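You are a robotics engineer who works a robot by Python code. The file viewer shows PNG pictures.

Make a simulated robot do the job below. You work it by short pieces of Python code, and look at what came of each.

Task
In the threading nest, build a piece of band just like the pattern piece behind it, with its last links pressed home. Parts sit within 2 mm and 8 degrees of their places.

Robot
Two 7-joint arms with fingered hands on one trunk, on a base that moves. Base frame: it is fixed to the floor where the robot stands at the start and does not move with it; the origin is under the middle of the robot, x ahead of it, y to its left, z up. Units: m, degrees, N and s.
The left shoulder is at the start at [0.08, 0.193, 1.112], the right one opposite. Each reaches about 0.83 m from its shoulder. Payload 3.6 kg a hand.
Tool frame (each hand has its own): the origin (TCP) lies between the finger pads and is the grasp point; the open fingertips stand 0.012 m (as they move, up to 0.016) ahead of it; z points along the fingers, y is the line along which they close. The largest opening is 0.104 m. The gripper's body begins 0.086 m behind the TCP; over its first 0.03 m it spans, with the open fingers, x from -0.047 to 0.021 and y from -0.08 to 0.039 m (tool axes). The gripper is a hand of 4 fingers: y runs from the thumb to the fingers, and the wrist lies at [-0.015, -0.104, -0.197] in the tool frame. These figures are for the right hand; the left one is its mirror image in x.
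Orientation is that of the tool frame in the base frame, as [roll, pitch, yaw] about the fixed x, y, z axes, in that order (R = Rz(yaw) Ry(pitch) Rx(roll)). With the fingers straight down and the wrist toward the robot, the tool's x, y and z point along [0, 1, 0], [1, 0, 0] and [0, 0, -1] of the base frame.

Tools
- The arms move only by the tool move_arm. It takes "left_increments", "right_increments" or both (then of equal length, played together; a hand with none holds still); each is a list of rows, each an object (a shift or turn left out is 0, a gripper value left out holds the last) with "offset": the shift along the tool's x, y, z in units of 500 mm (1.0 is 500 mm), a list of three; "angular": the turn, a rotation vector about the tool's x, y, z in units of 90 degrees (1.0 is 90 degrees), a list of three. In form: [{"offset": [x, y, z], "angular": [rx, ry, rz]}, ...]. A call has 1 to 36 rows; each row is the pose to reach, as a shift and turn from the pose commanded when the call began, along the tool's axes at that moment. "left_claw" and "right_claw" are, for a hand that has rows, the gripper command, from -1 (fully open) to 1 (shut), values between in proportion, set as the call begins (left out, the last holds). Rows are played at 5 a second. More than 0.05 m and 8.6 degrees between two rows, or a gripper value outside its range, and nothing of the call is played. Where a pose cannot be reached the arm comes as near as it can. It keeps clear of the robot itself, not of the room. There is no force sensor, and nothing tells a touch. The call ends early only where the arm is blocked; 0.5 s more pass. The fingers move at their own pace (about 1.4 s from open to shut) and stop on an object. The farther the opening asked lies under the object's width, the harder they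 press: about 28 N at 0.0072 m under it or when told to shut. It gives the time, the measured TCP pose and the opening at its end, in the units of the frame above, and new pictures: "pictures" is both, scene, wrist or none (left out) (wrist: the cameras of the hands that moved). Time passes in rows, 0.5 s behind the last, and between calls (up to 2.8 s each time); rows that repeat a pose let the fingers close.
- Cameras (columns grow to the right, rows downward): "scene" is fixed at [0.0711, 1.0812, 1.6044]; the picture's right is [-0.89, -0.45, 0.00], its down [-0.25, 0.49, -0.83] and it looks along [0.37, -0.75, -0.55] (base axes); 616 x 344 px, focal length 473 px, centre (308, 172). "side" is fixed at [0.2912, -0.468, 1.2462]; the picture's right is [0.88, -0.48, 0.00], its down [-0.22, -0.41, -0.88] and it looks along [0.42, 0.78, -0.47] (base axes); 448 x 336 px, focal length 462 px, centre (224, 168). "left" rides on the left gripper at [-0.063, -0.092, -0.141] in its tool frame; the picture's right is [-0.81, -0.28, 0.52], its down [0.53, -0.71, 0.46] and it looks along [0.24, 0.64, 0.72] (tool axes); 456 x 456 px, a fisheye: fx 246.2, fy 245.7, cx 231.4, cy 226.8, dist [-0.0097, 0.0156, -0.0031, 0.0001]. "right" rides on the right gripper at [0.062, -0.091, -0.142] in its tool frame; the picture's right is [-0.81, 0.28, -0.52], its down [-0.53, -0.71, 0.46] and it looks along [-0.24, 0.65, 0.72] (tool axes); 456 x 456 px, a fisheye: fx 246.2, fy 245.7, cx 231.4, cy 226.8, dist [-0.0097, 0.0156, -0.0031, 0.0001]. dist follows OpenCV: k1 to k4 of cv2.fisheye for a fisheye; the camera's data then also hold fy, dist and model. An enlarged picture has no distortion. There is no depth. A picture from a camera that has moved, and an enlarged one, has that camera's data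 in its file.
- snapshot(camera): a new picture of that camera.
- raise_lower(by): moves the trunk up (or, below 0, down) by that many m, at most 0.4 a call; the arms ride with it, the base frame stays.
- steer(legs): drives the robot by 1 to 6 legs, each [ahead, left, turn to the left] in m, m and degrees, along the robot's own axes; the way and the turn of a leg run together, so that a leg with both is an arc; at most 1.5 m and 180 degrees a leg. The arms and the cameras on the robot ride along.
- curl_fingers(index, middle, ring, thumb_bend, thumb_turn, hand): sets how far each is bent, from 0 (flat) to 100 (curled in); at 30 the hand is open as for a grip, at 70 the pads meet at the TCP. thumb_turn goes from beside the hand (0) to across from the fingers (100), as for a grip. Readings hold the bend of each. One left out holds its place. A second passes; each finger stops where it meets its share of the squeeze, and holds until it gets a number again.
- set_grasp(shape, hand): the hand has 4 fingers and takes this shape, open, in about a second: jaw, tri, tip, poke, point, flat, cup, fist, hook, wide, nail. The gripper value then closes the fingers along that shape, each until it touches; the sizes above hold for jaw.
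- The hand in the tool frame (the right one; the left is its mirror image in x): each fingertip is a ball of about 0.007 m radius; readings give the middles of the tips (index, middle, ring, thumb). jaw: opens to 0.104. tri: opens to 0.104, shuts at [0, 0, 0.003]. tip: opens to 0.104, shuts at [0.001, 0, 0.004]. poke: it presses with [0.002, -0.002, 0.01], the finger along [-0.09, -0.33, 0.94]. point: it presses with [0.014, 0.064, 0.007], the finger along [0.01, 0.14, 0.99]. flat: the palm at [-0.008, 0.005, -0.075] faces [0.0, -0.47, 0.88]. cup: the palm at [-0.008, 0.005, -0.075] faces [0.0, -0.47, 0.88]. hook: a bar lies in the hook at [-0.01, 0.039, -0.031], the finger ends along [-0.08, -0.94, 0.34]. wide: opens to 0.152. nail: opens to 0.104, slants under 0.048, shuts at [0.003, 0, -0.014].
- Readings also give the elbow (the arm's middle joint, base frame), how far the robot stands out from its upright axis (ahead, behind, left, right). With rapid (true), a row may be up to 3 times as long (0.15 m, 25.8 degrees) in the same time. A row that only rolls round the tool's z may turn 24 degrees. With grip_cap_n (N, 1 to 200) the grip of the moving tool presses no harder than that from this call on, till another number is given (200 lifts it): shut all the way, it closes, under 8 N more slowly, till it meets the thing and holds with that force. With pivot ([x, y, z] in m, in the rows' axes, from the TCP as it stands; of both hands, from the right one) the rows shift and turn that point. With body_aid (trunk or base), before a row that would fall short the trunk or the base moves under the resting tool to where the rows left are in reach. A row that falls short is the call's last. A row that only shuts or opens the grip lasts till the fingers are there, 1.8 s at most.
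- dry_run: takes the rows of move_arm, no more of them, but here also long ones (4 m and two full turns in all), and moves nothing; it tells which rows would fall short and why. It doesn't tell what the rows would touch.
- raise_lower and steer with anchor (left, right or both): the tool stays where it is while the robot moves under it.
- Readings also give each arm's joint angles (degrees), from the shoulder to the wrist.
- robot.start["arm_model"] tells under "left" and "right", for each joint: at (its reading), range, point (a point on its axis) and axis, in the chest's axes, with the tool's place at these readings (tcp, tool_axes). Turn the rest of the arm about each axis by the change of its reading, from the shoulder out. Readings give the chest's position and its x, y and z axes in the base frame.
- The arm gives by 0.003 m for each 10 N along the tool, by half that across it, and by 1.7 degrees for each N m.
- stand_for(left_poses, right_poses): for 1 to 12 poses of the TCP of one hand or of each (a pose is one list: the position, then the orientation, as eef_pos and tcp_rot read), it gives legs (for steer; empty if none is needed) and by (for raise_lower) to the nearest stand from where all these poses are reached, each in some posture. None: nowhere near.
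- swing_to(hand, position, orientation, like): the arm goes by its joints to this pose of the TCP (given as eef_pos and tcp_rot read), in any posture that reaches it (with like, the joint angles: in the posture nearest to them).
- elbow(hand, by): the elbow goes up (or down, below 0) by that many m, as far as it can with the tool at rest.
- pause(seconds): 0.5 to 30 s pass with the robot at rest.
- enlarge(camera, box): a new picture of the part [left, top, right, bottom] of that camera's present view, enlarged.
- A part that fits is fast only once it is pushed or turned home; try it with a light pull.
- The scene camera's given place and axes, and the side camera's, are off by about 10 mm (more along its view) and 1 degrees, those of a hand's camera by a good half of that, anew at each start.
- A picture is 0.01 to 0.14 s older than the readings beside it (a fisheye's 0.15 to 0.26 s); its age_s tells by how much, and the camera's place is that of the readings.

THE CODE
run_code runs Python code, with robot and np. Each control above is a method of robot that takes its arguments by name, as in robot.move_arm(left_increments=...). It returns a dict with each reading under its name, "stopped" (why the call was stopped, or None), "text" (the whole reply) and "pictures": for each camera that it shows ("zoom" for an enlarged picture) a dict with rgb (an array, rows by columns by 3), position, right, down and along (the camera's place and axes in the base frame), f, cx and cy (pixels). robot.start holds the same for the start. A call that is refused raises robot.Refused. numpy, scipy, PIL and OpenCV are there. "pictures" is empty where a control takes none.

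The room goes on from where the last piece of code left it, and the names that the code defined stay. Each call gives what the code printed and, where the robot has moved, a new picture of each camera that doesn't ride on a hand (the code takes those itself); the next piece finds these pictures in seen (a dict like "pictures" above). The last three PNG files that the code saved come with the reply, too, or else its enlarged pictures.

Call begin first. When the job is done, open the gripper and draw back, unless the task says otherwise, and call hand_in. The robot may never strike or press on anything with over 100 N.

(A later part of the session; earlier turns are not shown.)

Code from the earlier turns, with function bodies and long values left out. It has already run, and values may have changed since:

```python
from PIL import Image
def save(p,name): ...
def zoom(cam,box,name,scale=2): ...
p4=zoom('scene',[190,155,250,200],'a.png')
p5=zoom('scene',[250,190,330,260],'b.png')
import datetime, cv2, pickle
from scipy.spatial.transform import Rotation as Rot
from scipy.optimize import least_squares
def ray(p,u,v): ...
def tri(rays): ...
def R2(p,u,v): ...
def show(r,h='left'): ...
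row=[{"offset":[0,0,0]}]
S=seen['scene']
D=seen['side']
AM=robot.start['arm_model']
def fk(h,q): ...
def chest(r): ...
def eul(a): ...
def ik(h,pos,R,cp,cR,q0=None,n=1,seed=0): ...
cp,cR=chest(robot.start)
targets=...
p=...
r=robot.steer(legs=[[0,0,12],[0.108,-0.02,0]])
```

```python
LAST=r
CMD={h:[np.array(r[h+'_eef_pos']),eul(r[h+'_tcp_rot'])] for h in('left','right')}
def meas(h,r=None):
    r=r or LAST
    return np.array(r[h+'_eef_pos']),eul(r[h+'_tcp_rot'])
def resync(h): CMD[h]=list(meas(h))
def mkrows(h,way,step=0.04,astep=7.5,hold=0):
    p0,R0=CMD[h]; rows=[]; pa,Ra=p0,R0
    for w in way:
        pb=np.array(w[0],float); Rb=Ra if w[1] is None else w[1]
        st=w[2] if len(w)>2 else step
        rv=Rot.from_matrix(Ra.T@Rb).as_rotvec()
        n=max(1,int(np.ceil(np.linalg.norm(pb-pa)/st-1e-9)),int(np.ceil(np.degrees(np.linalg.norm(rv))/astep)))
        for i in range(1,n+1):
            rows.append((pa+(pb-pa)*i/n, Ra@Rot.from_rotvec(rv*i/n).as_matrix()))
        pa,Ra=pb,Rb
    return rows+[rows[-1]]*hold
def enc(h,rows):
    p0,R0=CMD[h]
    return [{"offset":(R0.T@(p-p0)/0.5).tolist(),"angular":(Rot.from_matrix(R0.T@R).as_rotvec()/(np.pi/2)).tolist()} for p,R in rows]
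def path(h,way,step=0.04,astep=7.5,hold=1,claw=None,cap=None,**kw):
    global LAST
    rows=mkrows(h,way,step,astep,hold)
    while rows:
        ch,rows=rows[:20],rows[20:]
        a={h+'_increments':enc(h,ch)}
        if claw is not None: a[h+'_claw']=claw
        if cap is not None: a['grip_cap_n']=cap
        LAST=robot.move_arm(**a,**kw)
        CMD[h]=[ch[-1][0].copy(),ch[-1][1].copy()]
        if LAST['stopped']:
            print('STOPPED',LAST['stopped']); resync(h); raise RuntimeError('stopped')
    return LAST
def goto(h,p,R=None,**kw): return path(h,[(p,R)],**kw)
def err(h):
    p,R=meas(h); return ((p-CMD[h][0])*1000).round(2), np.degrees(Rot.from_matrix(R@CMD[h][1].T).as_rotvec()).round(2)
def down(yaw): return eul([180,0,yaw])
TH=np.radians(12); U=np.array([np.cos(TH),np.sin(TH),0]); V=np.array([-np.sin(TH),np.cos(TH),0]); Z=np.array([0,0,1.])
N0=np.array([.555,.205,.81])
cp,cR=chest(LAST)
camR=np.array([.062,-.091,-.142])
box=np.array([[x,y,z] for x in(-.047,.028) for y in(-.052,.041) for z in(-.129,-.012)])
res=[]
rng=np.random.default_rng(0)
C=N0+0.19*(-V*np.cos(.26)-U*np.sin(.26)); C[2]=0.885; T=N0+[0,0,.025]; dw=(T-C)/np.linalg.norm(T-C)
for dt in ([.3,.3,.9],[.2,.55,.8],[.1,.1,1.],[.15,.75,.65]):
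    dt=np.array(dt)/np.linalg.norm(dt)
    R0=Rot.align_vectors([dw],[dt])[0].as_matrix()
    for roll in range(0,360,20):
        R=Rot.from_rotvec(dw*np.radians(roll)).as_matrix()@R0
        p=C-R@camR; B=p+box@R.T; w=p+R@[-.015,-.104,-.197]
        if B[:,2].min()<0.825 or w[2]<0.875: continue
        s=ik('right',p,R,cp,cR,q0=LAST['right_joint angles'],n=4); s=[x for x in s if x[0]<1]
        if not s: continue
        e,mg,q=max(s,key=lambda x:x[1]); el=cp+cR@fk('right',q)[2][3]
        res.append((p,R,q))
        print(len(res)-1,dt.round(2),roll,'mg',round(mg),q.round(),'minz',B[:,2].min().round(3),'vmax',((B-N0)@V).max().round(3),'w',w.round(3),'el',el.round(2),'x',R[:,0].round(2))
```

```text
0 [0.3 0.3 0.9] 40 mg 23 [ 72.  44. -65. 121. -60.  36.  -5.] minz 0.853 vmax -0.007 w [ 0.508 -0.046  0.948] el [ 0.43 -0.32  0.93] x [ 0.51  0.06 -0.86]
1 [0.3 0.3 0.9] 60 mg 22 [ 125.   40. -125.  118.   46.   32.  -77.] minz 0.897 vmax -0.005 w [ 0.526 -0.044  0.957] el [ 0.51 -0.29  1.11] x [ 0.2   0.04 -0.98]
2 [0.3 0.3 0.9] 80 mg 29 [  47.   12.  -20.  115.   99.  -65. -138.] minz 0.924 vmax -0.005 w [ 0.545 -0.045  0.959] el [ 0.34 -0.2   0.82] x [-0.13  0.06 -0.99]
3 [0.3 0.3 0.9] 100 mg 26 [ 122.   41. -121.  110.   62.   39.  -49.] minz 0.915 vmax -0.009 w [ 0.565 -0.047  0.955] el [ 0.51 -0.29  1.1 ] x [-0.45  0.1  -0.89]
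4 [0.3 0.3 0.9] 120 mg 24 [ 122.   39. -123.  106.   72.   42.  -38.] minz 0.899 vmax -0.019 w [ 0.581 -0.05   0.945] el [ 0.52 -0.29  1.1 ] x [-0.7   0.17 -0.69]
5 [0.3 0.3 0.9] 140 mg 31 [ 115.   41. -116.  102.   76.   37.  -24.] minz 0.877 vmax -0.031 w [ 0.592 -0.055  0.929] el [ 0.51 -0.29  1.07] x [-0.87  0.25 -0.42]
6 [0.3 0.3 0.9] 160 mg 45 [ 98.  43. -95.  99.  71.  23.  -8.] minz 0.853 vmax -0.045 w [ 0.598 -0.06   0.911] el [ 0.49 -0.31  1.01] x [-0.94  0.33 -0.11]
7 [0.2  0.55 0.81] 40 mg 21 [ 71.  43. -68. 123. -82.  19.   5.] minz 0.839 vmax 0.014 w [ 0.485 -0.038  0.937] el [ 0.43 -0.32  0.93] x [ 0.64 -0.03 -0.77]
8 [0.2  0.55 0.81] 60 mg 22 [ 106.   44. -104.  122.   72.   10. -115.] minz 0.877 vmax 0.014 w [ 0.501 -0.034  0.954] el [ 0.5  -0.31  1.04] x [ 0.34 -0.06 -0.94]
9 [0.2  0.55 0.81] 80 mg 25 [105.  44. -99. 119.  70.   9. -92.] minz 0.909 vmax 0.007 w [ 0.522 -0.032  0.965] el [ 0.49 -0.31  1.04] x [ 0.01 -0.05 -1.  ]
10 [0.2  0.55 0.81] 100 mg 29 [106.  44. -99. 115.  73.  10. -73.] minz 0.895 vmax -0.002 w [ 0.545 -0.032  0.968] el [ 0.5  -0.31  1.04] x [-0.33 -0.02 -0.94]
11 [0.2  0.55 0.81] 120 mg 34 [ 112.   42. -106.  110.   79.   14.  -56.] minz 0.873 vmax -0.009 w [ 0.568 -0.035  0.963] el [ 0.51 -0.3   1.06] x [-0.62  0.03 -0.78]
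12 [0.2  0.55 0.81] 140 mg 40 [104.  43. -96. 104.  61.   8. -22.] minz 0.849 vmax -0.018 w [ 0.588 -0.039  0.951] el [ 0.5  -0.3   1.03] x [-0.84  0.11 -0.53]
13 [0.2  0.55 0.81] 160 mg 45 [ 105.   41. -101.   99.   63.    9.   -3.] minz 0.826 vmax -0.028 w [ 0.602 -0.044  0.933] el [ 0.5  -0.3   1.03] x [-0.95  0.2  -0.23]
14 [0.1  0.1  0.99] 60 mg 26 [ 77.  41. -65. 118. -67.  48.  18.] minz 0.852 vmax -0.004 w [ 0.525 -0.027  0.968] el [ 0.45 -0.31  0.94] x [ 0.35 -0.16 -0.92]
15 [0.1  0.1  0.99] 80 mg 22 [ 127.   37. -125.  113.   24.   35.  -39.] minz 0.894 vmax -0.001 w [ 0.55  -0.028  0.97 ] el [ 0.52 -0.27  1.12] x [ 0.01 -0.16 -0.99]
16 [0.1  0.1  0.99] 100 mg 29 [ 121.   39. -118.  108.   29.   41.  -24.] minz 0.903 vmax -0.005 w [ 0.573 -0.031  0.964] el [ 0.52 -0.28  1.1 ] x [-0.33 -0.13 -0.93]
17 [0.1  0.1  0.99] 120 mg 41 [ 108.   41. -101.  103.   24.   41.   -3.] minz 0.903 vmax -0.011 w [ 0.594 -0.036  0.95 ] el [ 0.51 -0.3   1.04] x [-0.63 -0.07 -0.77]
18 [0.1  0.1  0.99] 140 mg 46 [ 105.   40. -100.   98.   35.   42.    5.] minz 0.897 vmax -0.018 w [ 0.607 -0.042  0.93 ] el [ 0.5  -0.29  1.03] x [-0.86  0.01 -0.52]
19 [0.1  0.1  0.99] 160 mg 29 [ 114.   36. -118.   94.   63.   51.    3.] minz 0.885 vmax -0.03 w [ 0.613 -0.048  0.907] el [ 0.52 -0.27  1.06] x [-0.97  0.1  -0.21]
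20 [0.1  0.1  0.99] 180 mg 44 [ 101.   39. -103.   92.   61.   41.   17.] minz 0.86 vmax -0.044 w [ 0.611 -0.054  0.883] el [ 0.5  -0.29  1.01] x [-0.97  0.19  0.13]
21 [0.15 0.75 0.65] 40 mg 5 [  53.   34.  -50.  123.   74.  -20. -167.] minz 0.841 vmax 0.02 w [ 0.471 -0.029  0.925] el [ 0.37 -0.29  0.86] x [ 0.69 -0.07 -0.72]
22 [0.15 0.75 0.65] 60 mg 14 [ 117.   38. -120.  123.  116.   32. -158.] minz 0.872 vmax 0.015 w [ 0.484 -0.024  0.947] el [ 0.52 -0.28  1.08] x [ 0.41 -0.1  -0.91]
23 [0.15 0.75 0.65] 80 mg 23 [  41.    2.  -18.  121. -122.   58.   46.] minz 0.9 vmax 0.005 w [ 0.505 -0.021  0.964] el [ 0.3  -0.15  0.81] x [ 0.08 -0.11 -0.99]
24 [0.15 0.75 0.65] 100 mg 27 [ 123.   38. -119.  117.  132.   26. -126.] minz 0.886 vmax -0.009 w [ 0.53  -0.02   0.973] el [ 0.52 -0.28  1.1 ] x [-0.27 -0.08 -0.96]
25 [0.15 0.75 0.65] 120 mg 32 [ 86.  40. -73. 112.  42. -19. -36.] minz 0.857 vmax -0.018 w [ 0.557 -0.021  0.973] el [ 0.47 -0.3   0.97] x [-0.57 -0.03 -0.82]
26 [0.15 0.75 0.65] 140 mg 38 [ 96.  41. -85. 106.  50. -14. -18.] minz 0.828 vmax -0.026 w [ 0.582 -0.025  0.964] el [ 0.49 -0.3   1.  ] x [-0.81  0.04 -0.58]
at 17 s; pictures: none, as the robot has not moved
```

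```python
res=[]
C=N0+0.235*(-V*np.cos(.2)-U*np.sin(.2)); C[2]=0.895; T=N0+[0,0,.025]; dw=(T-C)/np.linalg.norm(T-C); print(C,dw)
for dt in ([.58,.52,.62],[.42,.25,.87]):
    dt=np.array(dt)/np.linalg.norm(dt)
    R0=Rot.align_vectors([dw],[dt])[0].as_matrix()
    for roll in range(0,360,20):
        R=Rot.from_rotvec(dw*np.radians(roll)).as_matrix()@R0
        p=C-R@camR; B=p+box@R.T; w=p+R@[-.015,-.104,-.197]
        if B[:,2].min()<0.83 or w[2]<0.875: continue
        s=ik('right',p,R,cp,cR,q0=[100,42,-95,105,60,10,-20],n=2); s=[x for x in s if x[0]<1]
        if not s: continue
        e,mg,q=max(s,key=lambda x:x[1]); el=cp+cR@fk('right',q)[2][3]
        res.append((p,R,q))
        print(len(res)-1,dt.round(2),roll,'mg',round(mg),q.round(),'minz',B[:,2].min().round(3),'vmax',((B-N0)@V).max().round(3),'tip u',((p-N0)@U).round(3),'w',w.round(3),'el',el.round(2))
```

```text
[ 0.5572 -0.03    0.895 ] [-0.0091  0.9689 -0.2474]
0 [0.58 0.52 0.62] 20 mg 24 [ 78.  57. -77. 120.  -4.  45. -74.] minz 0.869 vmax -0.066 tip u -0.114 w [ 0.516 -0.113  0.92 ] el [ 0.42 -0.38  0.98]
1 [0.58 0.52 0.62] 40 mg 23 [ 74.  56. -69. 121.   7.  38. -62.] minz 0.911 vmax -0.064 tip u -0.068 w [ 0.52  -0.109  0.934] el [ 0.41 -0.38  0.97]
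2 [0.58 0.52 0.62] 60 mg 24 [ 78.  56. -72. 120.  26.  31. -60.] minz 0.936 vmax -0.068 tip u -0.018 w [ 0.529 -0.106  0.945] el [ 0.42 -0.37  0.98]
3 [0.58 0.52 0.62] 80 mg 25 [ 81.  56. -73. 119.  47.  25. -60.] minz 0.943 vmax -0.076 tip u 0.032 w [ 0.54  -0.104  0.953] el [ 0.43 -0.37  0.99]
4 [0.58 0.52 0.62] 100 mg 28 [ 84.  55. -74. 116.  72.  19. -64.] minz 0.928 vmax -0.088 tip u 0.074 w [ 0.554 -0.103  0.957] el [ 0.44 -0.37  0.99]
5 [0.58 0.52 0.62] 120 mg 31 [ 83.  53. -72. 113. 103.  13. -78.] minz 0.892 vmax -0.103 tip u 0.104 w [ 0.569 -0.103  0.955] el [ 0.44 -0.36  0.99]
6 [0.58 0.52 0.62] 140 mg 35 [ 63.  44. -44. 109.  45. -14. -14.] minz 0.854 vmax -0.118 tip u 0.118 w [ 0.582 -0.105  0.949] el [ 0.41 -0.33  0.92]
7 [0.42 0.25 0.87] 20 mg 23 [ 90.  57. -87. 121. -32.  44. -47.] minz 0.836 vmax -0.078 tip u -0.142 w [ 0.523 -0.104  0.945] el [ 0.44 -0.37  1.01]
8 [0.42 0.25 0.87] 40 mg 24 [ 98.  57. -93. 120. -11.  43. -44.] minz 0.88 vmax -0.068 tip u -0.115 w [ 0.535 -0.101  0.955] el [ 0.45 -0.37  1.03]
9 [0.42 0.25 0.87] 60 mg 27 [ 92.  56. -83. 117.  -3.  43. -31.] minz 0.924 vmax -0.063 tip u -0.078 w [ 0.55 -0.1   0.96] el [ 0.45 -0.37  1.01]
10 [0.42 0.25 0.87] 80 mg 30 [ 93.  54. -83. 114.  12.  40. -23.] minz 0.939 vmax -0.063 tip u -0.034 w [ 0.566 -0.1    0.96 ] el [ 0.45 -0.36  1.01]
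11 [0.42 0.25 0.87] 100 mg 34 [ 93.  53. -83. 110.  24.  37. -15.] minz 0.94 vmax -0.069 tip u 0.011 w [ 0.581 -0.101  0.954] el [ 0.46 -0.36  1.01]
12 [0.42 0.25 0.87] 120 mg 38 [ 90.  52. -80. 106.  33.  32.  -6.] minz 0.92 vmax -0.078 tip u 0.052 w [ 0.594 -0.103  0.944] el [ 0.46 -0.35  1.  ]
13 [0.42 0.25 0.87] 140 mg 41 [ 91.  51. -83. 103.  48.  27.  -2.] minz 0.893 vmax -0.091 tip u 0.084 w [ 0.601 -0.107  0.931] el [ 0.46 -0.35  1.  ]
14 [0.42 0.25 0.87] 160 mg 43 [ 89.  51. -82. 101.  59.  20.   4.] minz 0.864 vmax -0.105 tip u 0.103 w [ 0.604 -0.111  0.915] el [ 0.46 -0.35  0.99]
at 17 s; pictures: none, as the robot has not moved
```

```python
pO,RO,qO=res[4]
print(pO,Rot.from_matrix(RO).as_euler('xyz',degrees=True))
LAST=robot.set_grasp(shape='fist',hand='right')
pu=pO+[0,0,0.14]-0.04*V
LAST=robot.swing_to(hand='right',position=pu.tolist(),orientation=Rot.from_matrix(RO).as_euler('xyz',degrees=True).tolist(),like=qO.tolist())
print(LAST['text'])
CMD['right']=[pu,RO]; print(err('right'),err('left'))
def snap(cam,name=None,scale=2):
    r=robot.snapshot(camera=cam); p=r['pictures'][cam]
    if name:
        im=Image.fromarray(p['rgb']); im.resize((int(im.width*scale),int(im.height*scale)),Image.LANCZOS).save(name)
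    return p
p=snap('right','a.png',1.5)
```

```text
[0.654  0.0956 0.9796] [102.3666  53.7842 138.5506]
time_s: 23.2
left_eef_pos: [0.4513, 0.5032, 1.0962]
left_tcp_rot: [180.0, 0.0, 102.1]
left_gripper_width: 0.0106
left_shape: nail
left_bend: [74.0, 93.0, 95.0, 50.0, 100.0]
left_fingertips: [[-0.003, 0.0132, -0.0133], [0.0076, -0.0031, -0.0471], [0.0254, -0.0065, -0.0555], [-0.0032, -0.013, -0.015]]
left_joint angles: [49.5, 91.8, 16.7, 109.6, 90.6, -86.8, 20.2]
left_elbow: [0.1038, 0.5196, 1.1397]
right_eef_pos: [0.6635, 0.0569, 1.119]
right_tcp_rot: [102.5, 53.9, 138.7]
right_gripper_width: 0.0
right_shape: fist
right_bend: [100.0, 100.0, 100.0, 86.0, 85.0]
right_fingertips: [[0.0053, -0.0055, -0.0575], [-0.0099, -0.0067, -0.0574], [-0.025, -0.0086, -0.0626], [0.0189, 0.0176, -0.0196]]
right_joint angles: [153.3, 59.9, -130.7, 123.5, 96.5, 33.2, -56.9]
right_elbow: [0.4392, -0.3846, 1.1873]
trunk travel left (down, up): [-0.344, 0.192]
robot x, y, heading: [0.112, 0.0075, 12.2]
stands out: [0.542, 0.275, 0.565, 0.527]
chest position: [0.1718, 0.017, 1.1221]
chest axes: [[0.8295, 0.1781, -0.5294], [-0.2099, 0.9777, 0.0], [0.5176, 0.1111, 0.8484]]
(array([ 1.15,  0.46, -0.57]), array([-0.14, -0.03,  0.04])) (array([ 1.3, -0.7,  0. ]), array([0., 0., 0.]))
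at 23 s; pictures: scene, side, a.png
```

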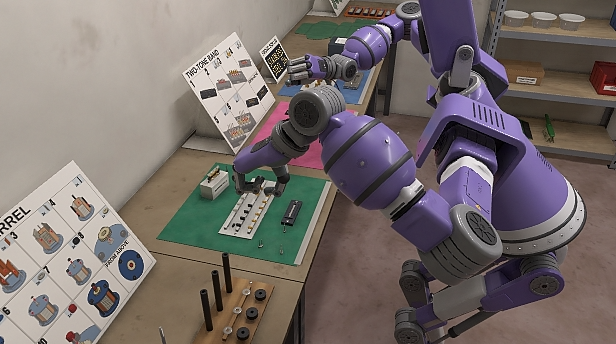

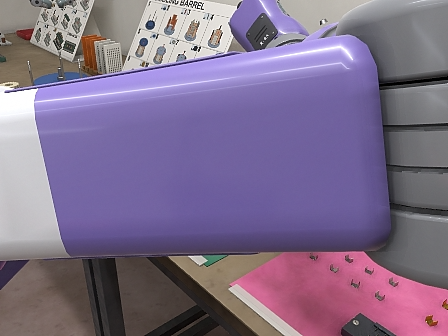

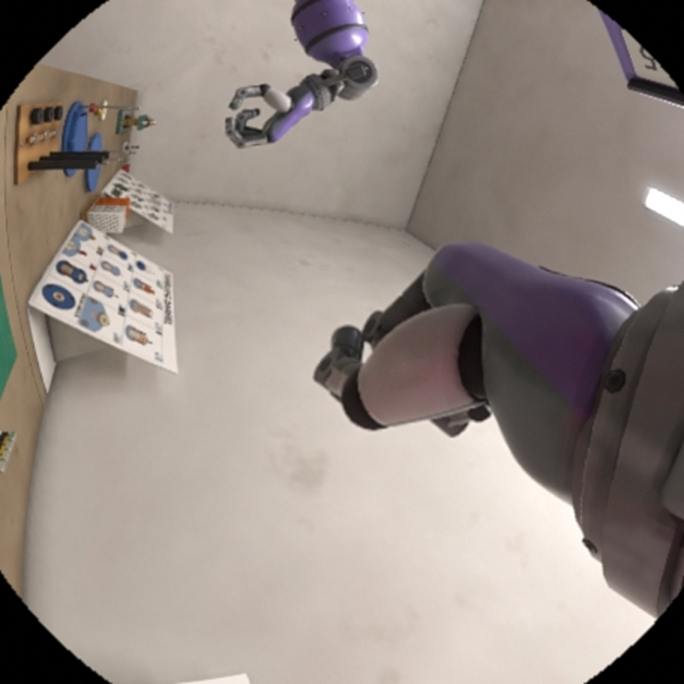

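```python
goto('right',pO-0.02*V,RO,step=0.025); print(err('right'),LAST['right_joint angles'],LAST['right_elbow'])
path('left',[([.53,.25,1.05],down(102)),([.555,.205,.88],down(102))],step=0.03); print(err('left'),LAST['left_joint angles'],LAST['chest position'])
p=snap('right','a.png',1.5);p=snap('left','b.png',1.5)
```

```text
(array([0.51, 0.3 , 0.23]), array([-0.16, -0.15,  0.12])) [123.9, 54.1, -124.0, 115.8, 87.3, 44.3, -66.9] [0.4759, -0.361, 1.1049]
(array([ 1. , -1.4,  0.2]), array([-0. ,  0. ,  0.2])) [-34.4, 139.8, 56.6, 130.5, 52.2, -67.2, 101.4] [0.1723, 0.0168, 1.1205]
at 29 s; pictures: scene, side, a.png, b.png
```

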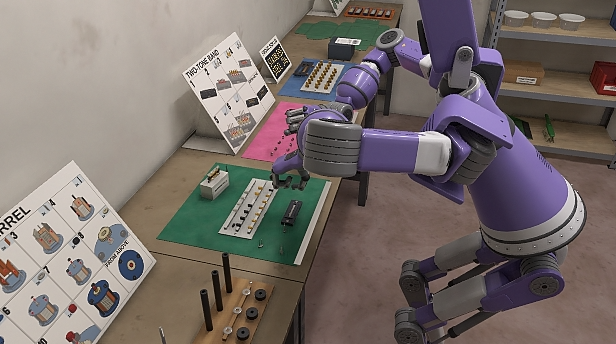

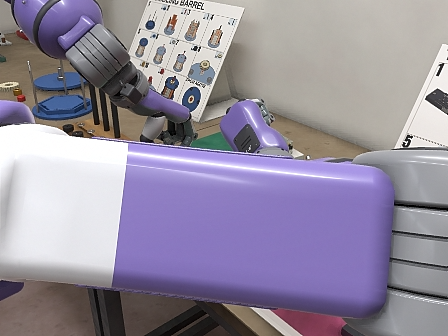

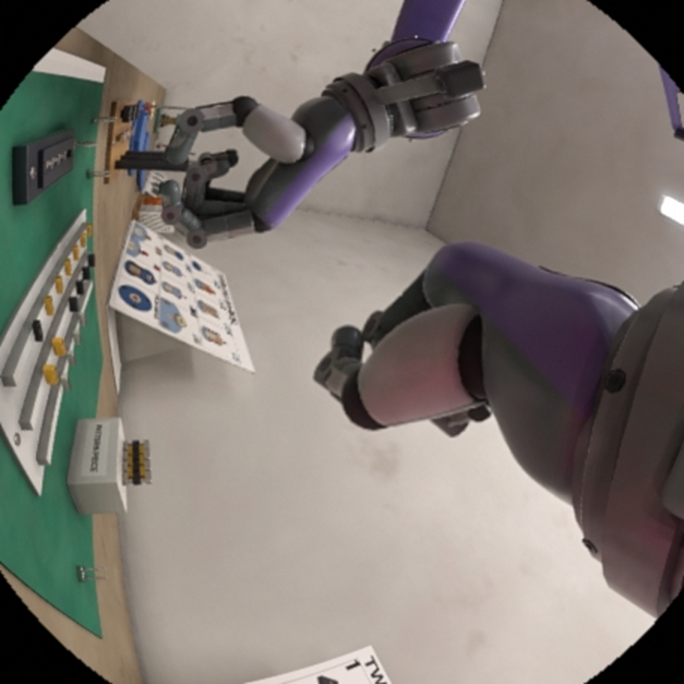

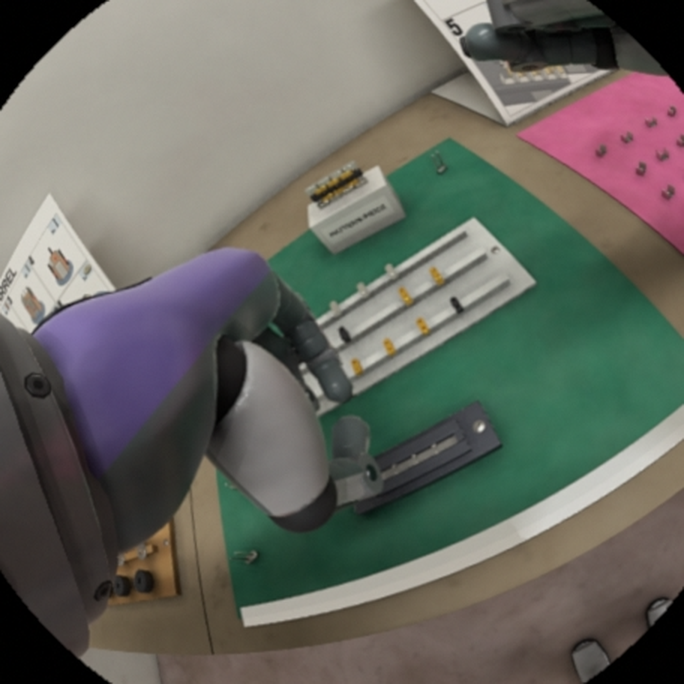

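```python
def proj(p,X):
    X=np.atleast_2d(X)-p['position']; x,y,z=X@p['right'],X@p['down'],X@p['along']
    if p.get('model')=='fisheye':
        r=np.hypot(x,y); th=np.arctan2(r,z); k=p['dist']; td=th*(1+k[0]*th**2+k[1]*th**4+k[2]*th**6+k[3]*th**8)
        return np.c_[p['cx']+p['f']*td*x/r,p['cy']+p['fy']*td*y/r]
    return np.c_[p['cx']+p['f']*x/z,p['cy']+p.get('fy',p['f'])*y/z]
def zat(cam,X,half=38,base=None):
    b=base or snap(cam); u,v=proj(b,X)[0]; H,W=b['rgb'].shape[:2]
    u=np.clip(u,half,W-half); v=np.clip(v,half,H-half)
    r=robot.enlarge(camera=cam,box=[int(round(u-half)),int(round(v-half)),int(round(u+half)),int(round(v+half))])
    return r['pictures']['zoom']
def sv(p,name,scale=2,rot=0):
    im=Image.fromarray(np.rot90(p['rgb'],rot)); im.resize((int(im.width*scale),int(im.height*scale)),Image.LANCZOS).save(name)
tip=meas('left')[0]+meas('left')[1]@[-.003,0,-.012]
a=zat('right',tip,45); sv(a,'a.png',2,1); print({k:v for k,v in a.items() if k!='rgb'},a['rgb'].shape)
b=zat('left',tip); sv(b,'b.png',2); print({k:v for k,v in b.items() if k!='rgb'})
c=zat('left',N0+[0,0,.002],50); sv(c,'c.png',2); print({k:v for k,v in c.items() if k!='rgb'})
print({k:v for k,v in p.items() if k!='rgb'})
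```

```text
{'position': array([ 0.5618, -0.0497,  0.8946]), 'right': array([-0.169 , -0.4479,  0.878 ]), 'down': array([ 0.9099, -0.4132, -0.0357]), 'along': array([0.3787, 0.7929, 0.4775]), 'f': 706.5, 'cx': 686.0, 'cy': 666.7, 'age_s': 0.202} (456, 456, 3)
{'position': array([0.4809, 0.1221, 1.0195]), 'right': array([-0.0961, -0.8505, -0.5171]), 'down': array([-0.8105,  0.3685, -0.4553]), 'along': array([ 0.5778,  0.3753, -0.7248]), 'f': 1406.1, 'cx': 303.2, 'cy': 4.2, 'age_s': 0.18}
{'position': array([0.4809, 0.1221, 1.0195]), 'right': array([-0.0961, -0.8505, -0.5171]), 'down': array([-0.8105,  0.3685, -0.4553]), 'along': array([ 0.5778,  0.3753, -0.7248]), 'f': 964.0, 'cx': 85.7, 'cy': -75.7, 'age_s': 0.18}
{'position': array([0.4809, 0.1221, 1.0195]), 'right': array([-0.0961, -0.8505, -0.5171]), 'down': array([-0.8105,  0.3685, -0.4553]), 'along': array([ 0.5778,  0.3753, -0.7248]), 'f': 246.2, 'cx': 231.4, 'cy': 226.8, 'fy': 245.7, 'dist': array([-0.0097,  0.0156, -0.0031,  0.0001]), 'model': 'fisheye', 'age_s': 0.18}
at 29 s; pictures: a.png, b.png, c.png
```

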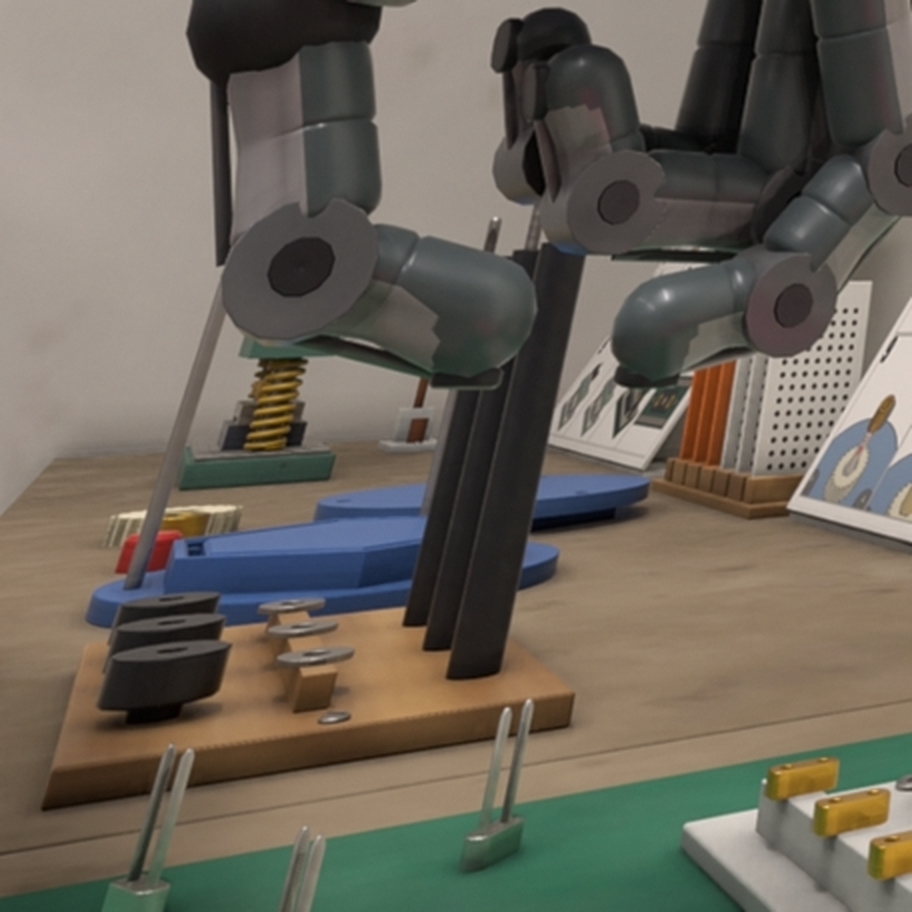

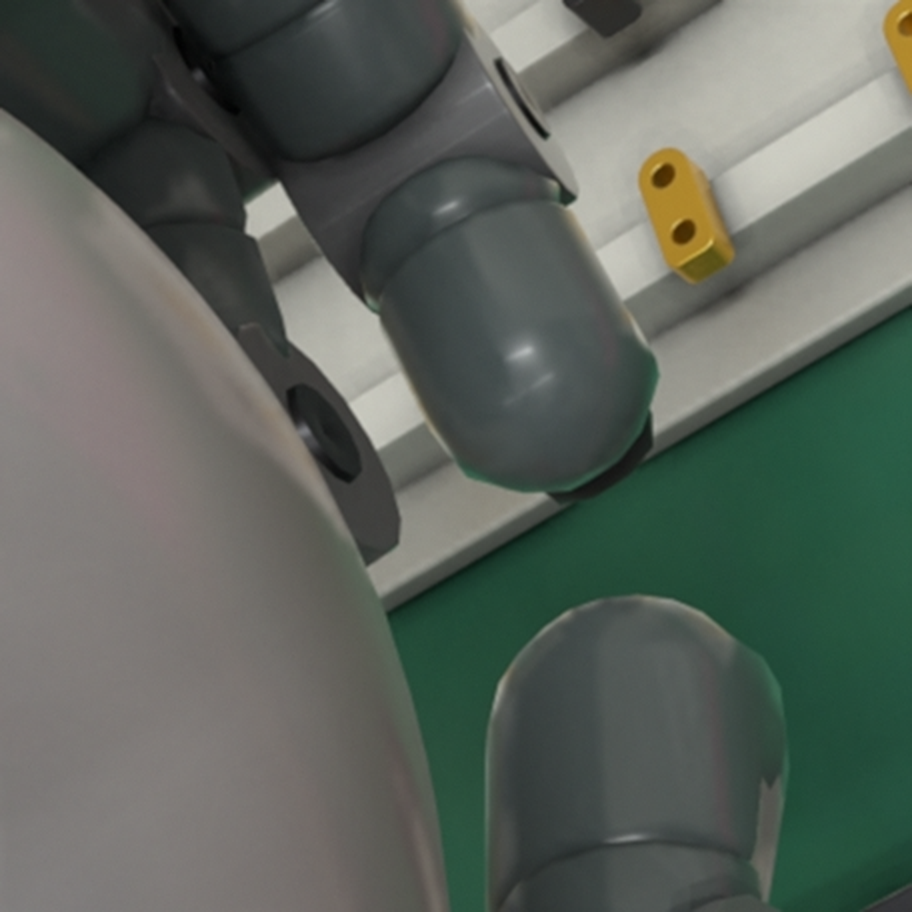

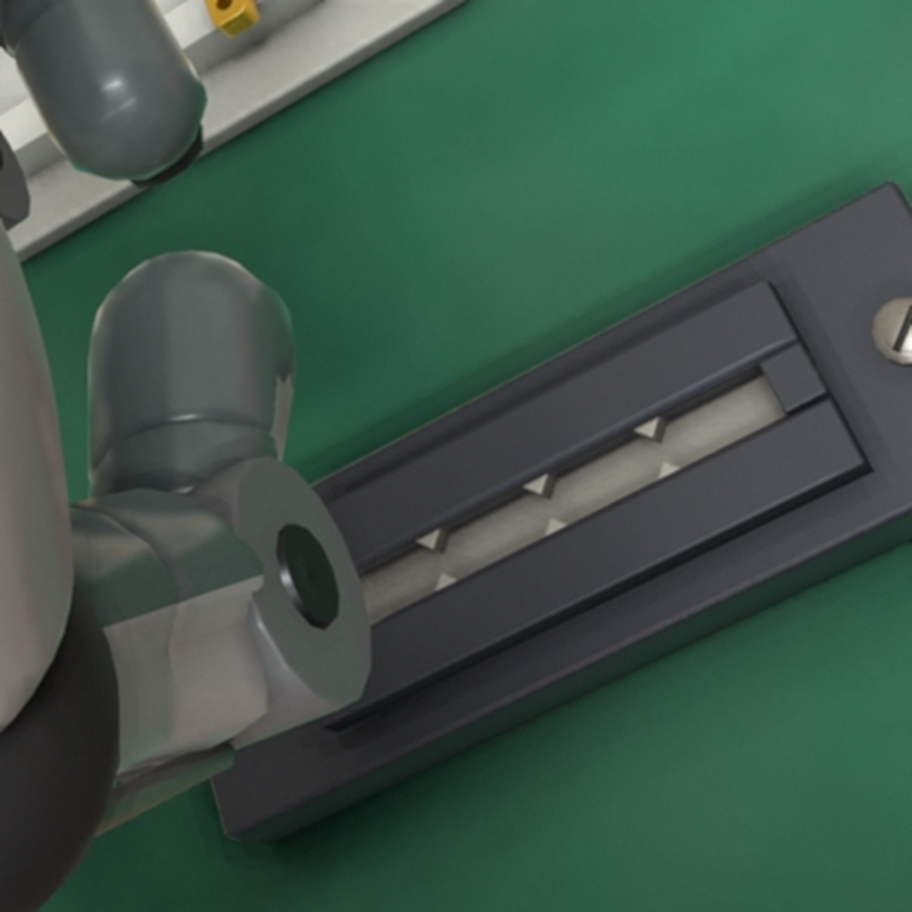

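```python
PAT=np.array([.801,.212,.862])
a=zat('right',PAT,30); sv(a,'a.png',2,1)
path('left',[([.60,.22,.95],down(102)),([.72,.27,.93],down(102))],step=0.03); print(err('left'),LAST['left_joint angles'])
b=zat('left',PAT,45); sv(b,'b.png',2)
p=snap('left','c.png',1.5)
```

```text
(array([2. , 0.2, 0.6]), array([-0.02,  0.1 ,  0.1 ])) [-39.7, 146.9, 64.2, 87.7, 72.8, -54.7, 63.8]
at 31 s; pictures: scene, side, a.png, b.png, c.png
```

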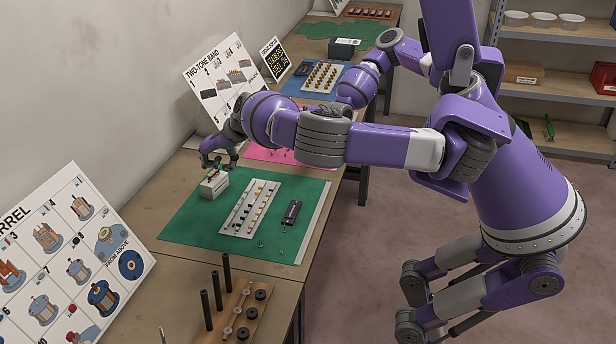

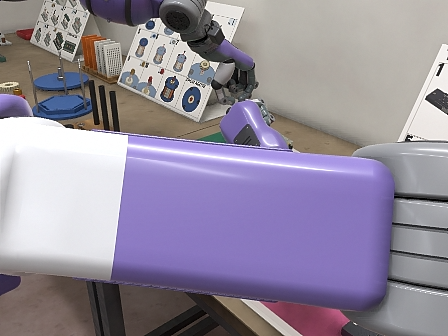

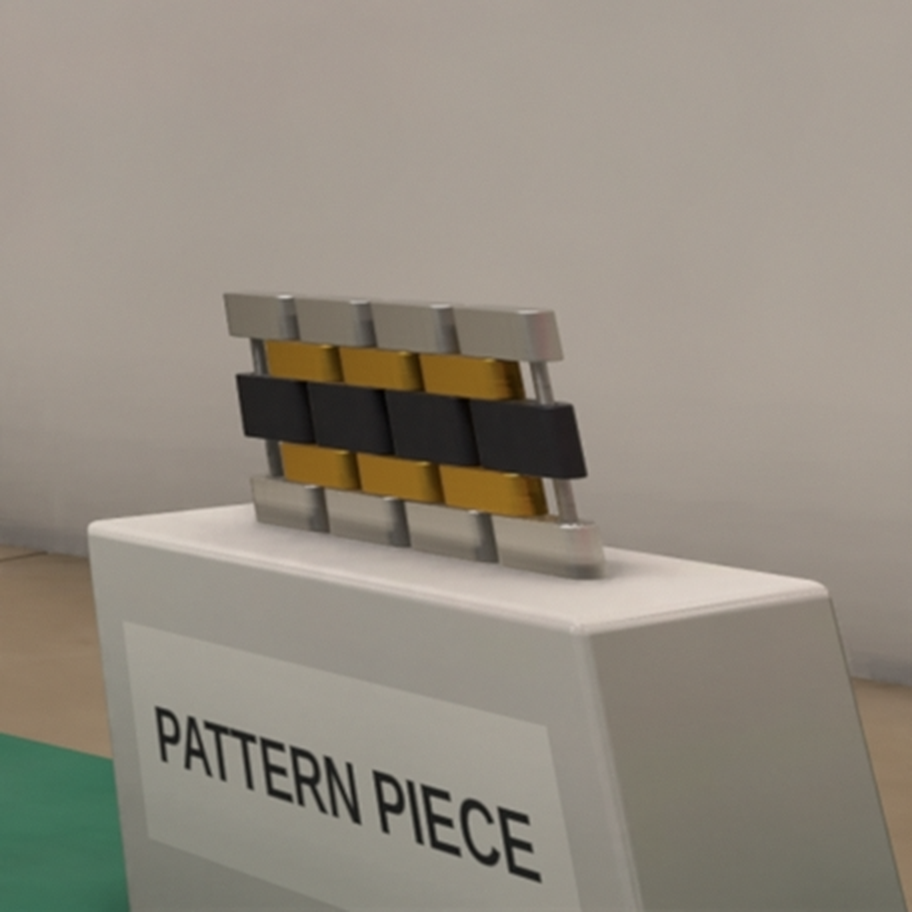

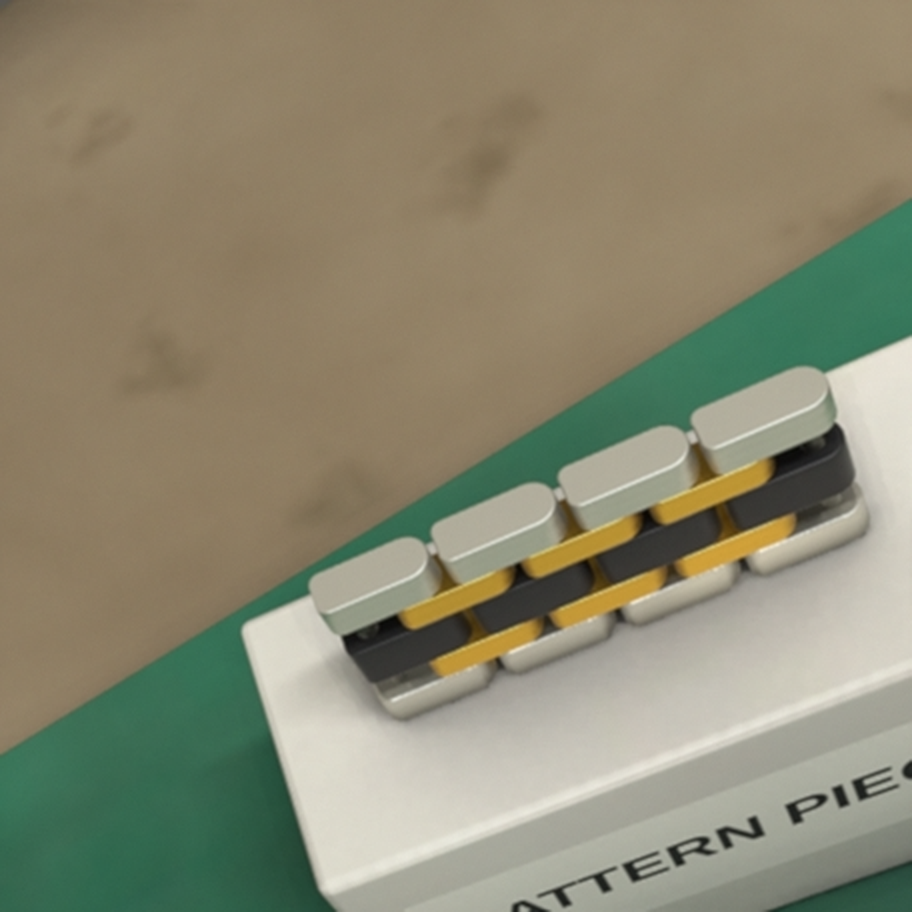

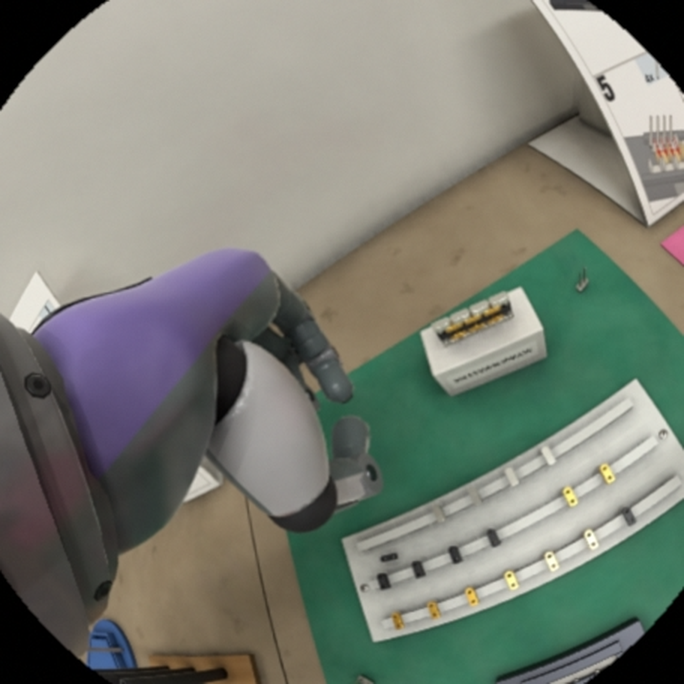

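```python
def view(p,X,mm=40,size=600,up=Z,h=None):
    h=h or size
    X=np.array(X,float); d=X-p['position']; dist=np.linalg.norm(d); a=d/dist
    rt=np.cross(a,up); rt/=np.linalg.norm(rt); dn=np.cross(a,rt)
    q={'position':np.array(p['position']),'right':rt,'down':dn,'along':a,'f':size*dist/(mm/1000),'cx':size/2,'cy':h/2}
    uu,vv=np.meshgrid(np.arange(size)+.5,np.arange(h)+.5)
    P=q['position']+((uu-q['cx'])/q['f'])[...,None]*rt+((vv-q['cy'])/q['f'])[...,None]*dn+a
    m=proj(p,P.reshape(-1,3)).reshape(h,size,2).astype(np.float32)-.5
    q['rgb']=cv2.remap(np.ascontiguousarray(p['rgb']),m[...,0],m[...,1],cv2.INTER_CUBIC)
    return q
def sheet(ims,name,cols=None):
    ims=[i['rgb'] if isinstance(i,dict) else i for i in ims]; cols=cols or len(ims)
    H=max(i.shape[0] for i in ims);W=max(i.shape[1] for i in ims); rows=-(-len(ims)//cols)
    o=np.zeros((rows*H,cols*W,3),np.uint8)
    for k,i in enumerate(ims): o[k//cols*H:k//cols*H+i.shape[0],k%cols*W:k%cols*W+i.shape[1]]=i
    Image.fromarray(o).save(name)
def onz(p,u,v,z):
    o,d=ray(p,u,v); return o+d*(z-o[2])/d[2]
LAST=robot.elbow(hand='left',by=-0.15); print(LAST['stopped'],LAST['left_joint angles'],LAST['left_elbow'],err('left'))
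b=snap('left')
pix={'g1':(398,620),'g2':(434,609),'g3':(472,596),'g4':(511,579),'g5':(551,560),'g6':(591,538),'bt':(629,515),'k1':(383,580),'k2':(418,568),'k3':(455,553),'k4':(493,536),'G1':(571,495),'G2':(607,472),'c1':(439,513),'c2':(475,495),'c3':(512,476),'c4':(548,455),'bl':(390,556)}
PART={k:onz(p,u/1.5,v/1.5,{'k':.82,'G':.82,'c':.818}.get(k[0],.817 if k!='bl' else .808)) for k,(u,v) in pix.items()}
for k,X in PART.items(): print(k,X,((X-N0)@U).round(4),((X-N0)@V).round(4))
ims=[]
for k,X in PART.items():
    q=view(zat('left',X,38,b),X,22,200,up=U); cv2.putText(q['rgb'],k,(3,15),0,.5,(255,0,0)); ims.append(q)
sheet(ims,'a.png',6)
```

```text
None [-65.2, 144.5, 104.1, 88.1, 54.7, -76.2, 52.4] [0.3764, 0.4189, 1.0819] (array([1.9, 0. , 1.1]), array([-0. ,  0. ,  0.1]))
g1 [0.6016 0.3047 0.817 ] 0.0663 0.0878
g2 [0.6072 0.2774 0.817 ] 0.0661 0.06
g3 [0.6123 0.2503 0.817 ] 0.0655 0.0324
g4 [0.6184 0.2233 0.817 ] 0.0658 0.0047
g5 [0.6238 0.1961 0.817 ] 0.0655 -0.0231
g6 [0.6295 0.1684 0.817 ] 0.0653 -0.0513
bt [0.6347 0.1412 0.817 ] 0.0647 -0.079
k1 [0.6333 0.3108 0.82  ] 0.0986 0.0872
k2 [0.6387 0.2834 0.82  ] 0.0981 0.0593
k3 [0.6444 0.2561 0.82  ] 0.0981 0.0314
k4 [0.6499 0.2291 0.82  ] 0.0978 0.0038
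G1 [0.6606 0.1741 0.82  ] 0.0968 -0.0521
G2 [0.6661 0.1475 0.82  ] 0.0968 -0.0793
c1 [0.6747 0.2629 0.818 ] 0.1291 0.0317
c2 [0.6806 0.2356 0.818 ] 0.1292 0.0039
c3 [0.6858 0.2083 0.818 ] 0.1286 -0.024
c4 [0.6913 0.1813 0.818 ] 0.1284 -0.0515
bl [0.6508 0.3085 0.808 ] 0.1152 0.0813
at 32 s; pictures: scene, side, a.png
```

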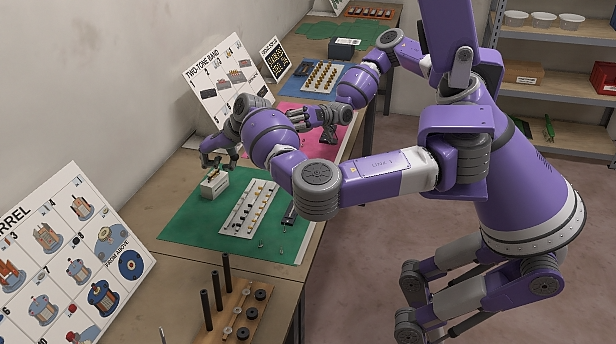

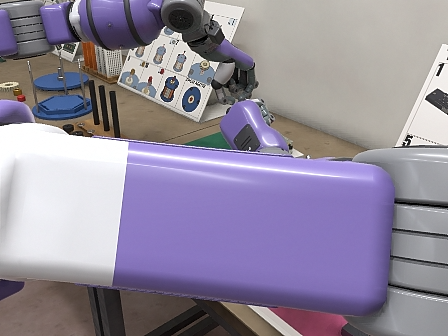

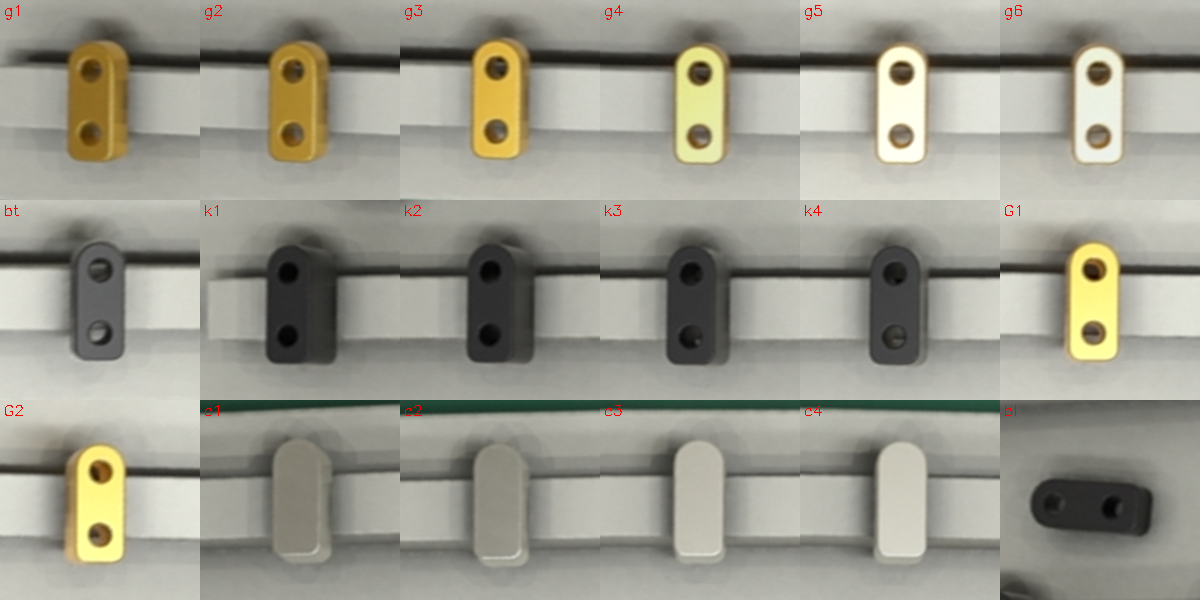

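```python
Xp=onz(b,474/1.5,318/1.5,0.862); print(Xp)
z1=zat('left',Xp,42,b); q1=view(z1,Xp,66,1200,h=560)
z2=zat('right',PAT,20); q2=view(z2,PAT+[0,0,-.005],55,600,h=480)
z3=robot.enlarge(camera='scene',box=[196,163,232,184])['pictures']['zoom']; q3=view(z3,onz(seen['scene'],214,174,.86),60,600,h=480)
sheet([q1],'a.png'); sheet([q2,q3],'b.png')
```

```text
[0.7853 0.1977 0.862 ]
at 32 s; pictures: a.png, b.png
```

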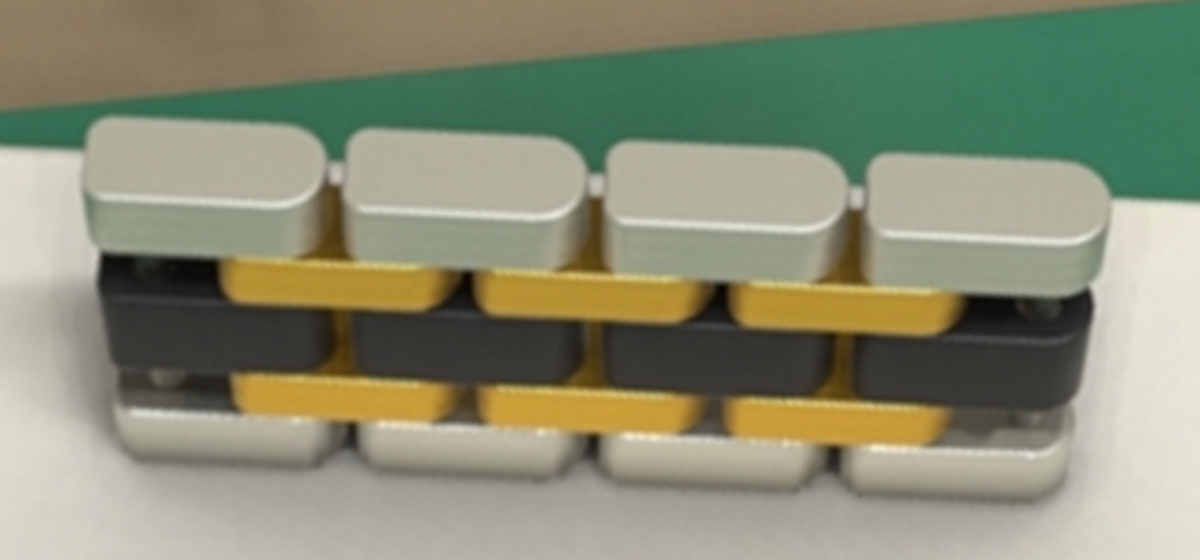

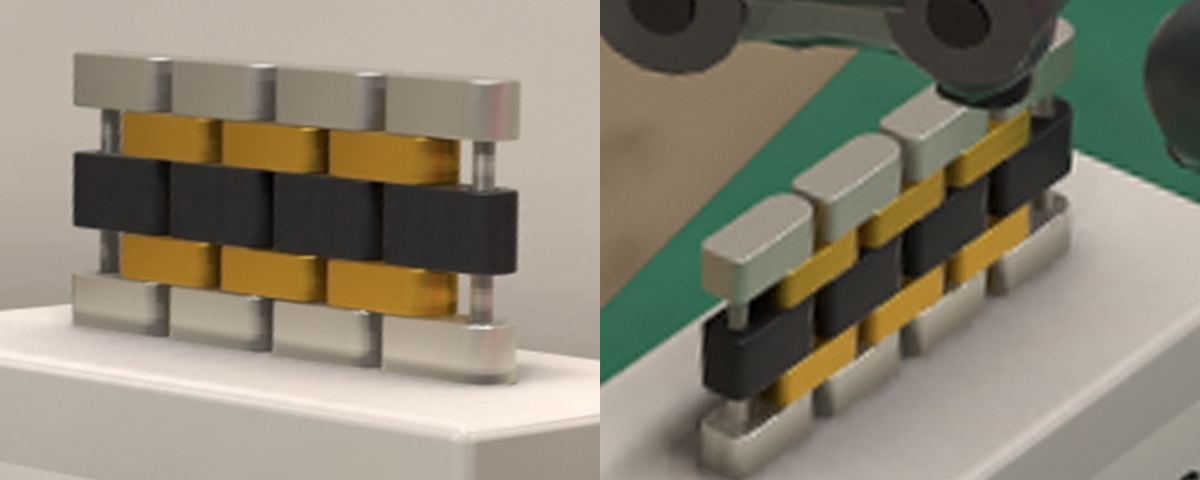

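```python
cp,cR=chest(LAST)
for h,sh in (('left',0),('left',-0.08),('right',0),('right',0.15)):
    print(h,sh)
    for k,yaw in (('g1',192),('g6',192),('c1',192),('c4',192),('nest',102)):
        X=(N0 if k=='nest' else PART[k])+[0,0,-.008]
        s=ik(h,X,down(yaw),cp+sh*V,cR,q0=[90,45,-70,110,30,-85,80] if h=='left' else [90,45,-70,110,-30,85,-80],n=5); s=[x for x in s if x[0]<1]
        seenq=[]
        for e,mg,q in sorted(s,key=lambda x:-x[1])[:2]:
            el=cp+sh*V+cR@fk(h,q)[2][3]
            print('  ',k,round(mg),q.round(),'el',((el-N0)@U).round(2),((el-N0)@V).round(2),el[2].round(2))
```

```text
left 0
   g1 11 [ 122.   27. -109.   88. -107.  104.  -29.] el -0.11 0.21 1.1
   g1 11 [ 122.   27. -108.   88.   73. -104.  151.] el -0.11 0.21 1.1
   g6 9 [ 121.    4. -109.   72.  -99.  106.  -23.] el -0.09 0.08 1.09
   g6 7 [ 119.    5. -106.   72.   78. -108.  157.] el -0.09 0.09 1.09
   c1 6 [ 113.   12.  -93.   61.   60. -109.  138.] el -0.09 0.12 1.06
   c1 5 [ 112.   12.  -92.   61. -122.  110.  -43.] el -0.09 0.13 1.05
   c4 11 [ 117.   -4. -106.   45. -106.  104.  -41.] el -0.09 0.04 1.08
   c4 6 [ 113.   -4.  -95.   45.   62. -109.  137.] el -0.09 0.04 1.06
   nest 17 [ 122.   43. -113.  127.   37.  -73.   98.] el -0.15 0.28 1.1
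   nest 17 [ 94.  46. -82. 127.  31. -85.  80.] el -0.19 0.29 1.0
left -0.08
   g1 11 [ 118.   39. -103.   91.   64. -104.  143.] el -0.14 0.19 1.09
   g1 7 [  67.  -15.   11.   91.  120.  108. -120.] el -0.2 -0.06 0.88
   g6 9 [ 121.   18. -108.   83.   76. -106.  155.] el -0.09 0.08 1.1
   g6 8 [ 119.   19. -105.   83. -106.  107.  -25.] el -0.09 0.08 1.09
   c1 10 [ 114.   24.  -96.   69.   61. -105.  135.] el -0.1 0.11 1.07
   c1 8 [ 112.   24.  -92.   69. -123.  107.  -47.] el -0.11 0.11 1.06
   c4 6 [ 113.   12.  -94.   61. -119.  109.  -42.] el -0.09 0.04 1.06
   c4 5 [ 112.   12.  -92.   61.   59. -110.  137.] el -0.09 0.04 1.05
   nest 15 [ 125.   58. -118.  129.   35.  -63.   89.] el -0.21 0.26 1.11
   nest 15 [ 88.  60. -74. 129.  34. -75.  71.] el -0.25 0.27 1.02
right 0
   g1 16 [ 121.   -7. -112.   52.  -49.   43.  131.] el -0.09 -0.23 1.09
   g6 40 [ 121.   19. -107.   76.  -59.   44.  131.] el -0.09 -0.37 1.09
   c1 15 [113.  -8. -97.  30. -56.  59. 116.] el -0.1 -0.22 1.06
   c4 31 [ 120.    8. -110.   50.  -43.   52.  114.] el -0.09 -0.31 1.09
   nest 26 [ 121.    3. -110.  103. -132.   81.  -70.] el -0.08 -0.29 1.1
   nest 25 [ 124.    2. -112.  103.   50.  -78.  112.] el -0.08 -0.28 1.11
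right 0.15
   g1 36 [ 123.   20. -111.   77.  -54.   42.  128.] el -0.09 -0.23 1.1
   g6 3 [-50. 144.  58.  83. -40.  44. 108.] el -0.13 -0.31 1.13
   g6 0 [ 142.  -23.  147.   83.  -93.  -75. -142.] el -0.11 -0.04 1.19
   c1 37 [ 121.   18. -110.   57.  -43.   54.  110.] el -0.09 -0.22 1.09
   c4 16 [ 130.   23. -131.   59.  -19.   52.   93.] el -0.1 -0.25 1.13
   c4 3 [ 131.  -20.  136.   59.  -90.  -81. -128.] el -0.1 -0.06 1.14
   nest 21 [ 116.   33. -106.  123. -142.   81.  -80.] el -0.12 -0.29 1.07
   nest 21 [ 124.   31. -114.  123.   40.  -76.  105.] el -0.12 -0.28 1.11
at 32 s; pictures: none, as the robot has not moved
```

```python
def uvz(X): X=np.array(X); return np.array([(X-N0)@U,(X-N0)@V,X[2]])
def W(u,v,z): return N0+u*U+v*V+(z-N0[2])*Z
S0=robot.start['pictures']['scene']
for (a,t) in (((209,329),(204,291)),((220,309),(215,272)),((229,290),(225,254))):
    X=onz(S0,*a,0.815); o,d=ray(S0,*t); s=((X-o)[:2]@d[:2])/(d[:2]@d[:2]); print('post',uvz(X),(o+s*d)[2])
for a in ((239,278),(274,286),(156,262),(73,160)): print('board/card',uvz(onz(S0,*a,0.81)))
ims=[]
far=onz(b,582/1.5,285/1.5,.803); print(uvz(far))
ims.append(view(zat('left',far,30,b),far+[0,0,.006],34,340,up=U))
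path('left',[([.62,.33,.93],down(102)),([.56,.40,.93],down(102))],step=0.03); print(err('left'),LAST['left_joint angles'])
b2=snap('left','b.png',1.5)
sheet(ims,'a.png')
```

```text
post [0.0589 0.4088 0.815 ] 0.9241408451139831
post [0.058  0.3561 0.815 ] 0.9232604294481438
post [0.0601 0.3022 0.815 ] 0.9218353070141203
board/card [0.0543 0.2589 0.81  ]
board/card [-0.0303  0.2617  0.81  ]
board/card [0.2632 0.2607 0.81  ]
board/card [ 0.7508 -0.0816  0.81  ]
[ 0.2308 -0.1541  0.803 ]
(array([ 1.8, -0.4,  0. ]), array([-0. ,  0. ,  0.1])) [-46.0, 105.9, 78.8, 118.0, 65.5, -63.1, 50.5]
at 34 s; pictures: scene, side, b.png, a.png
```

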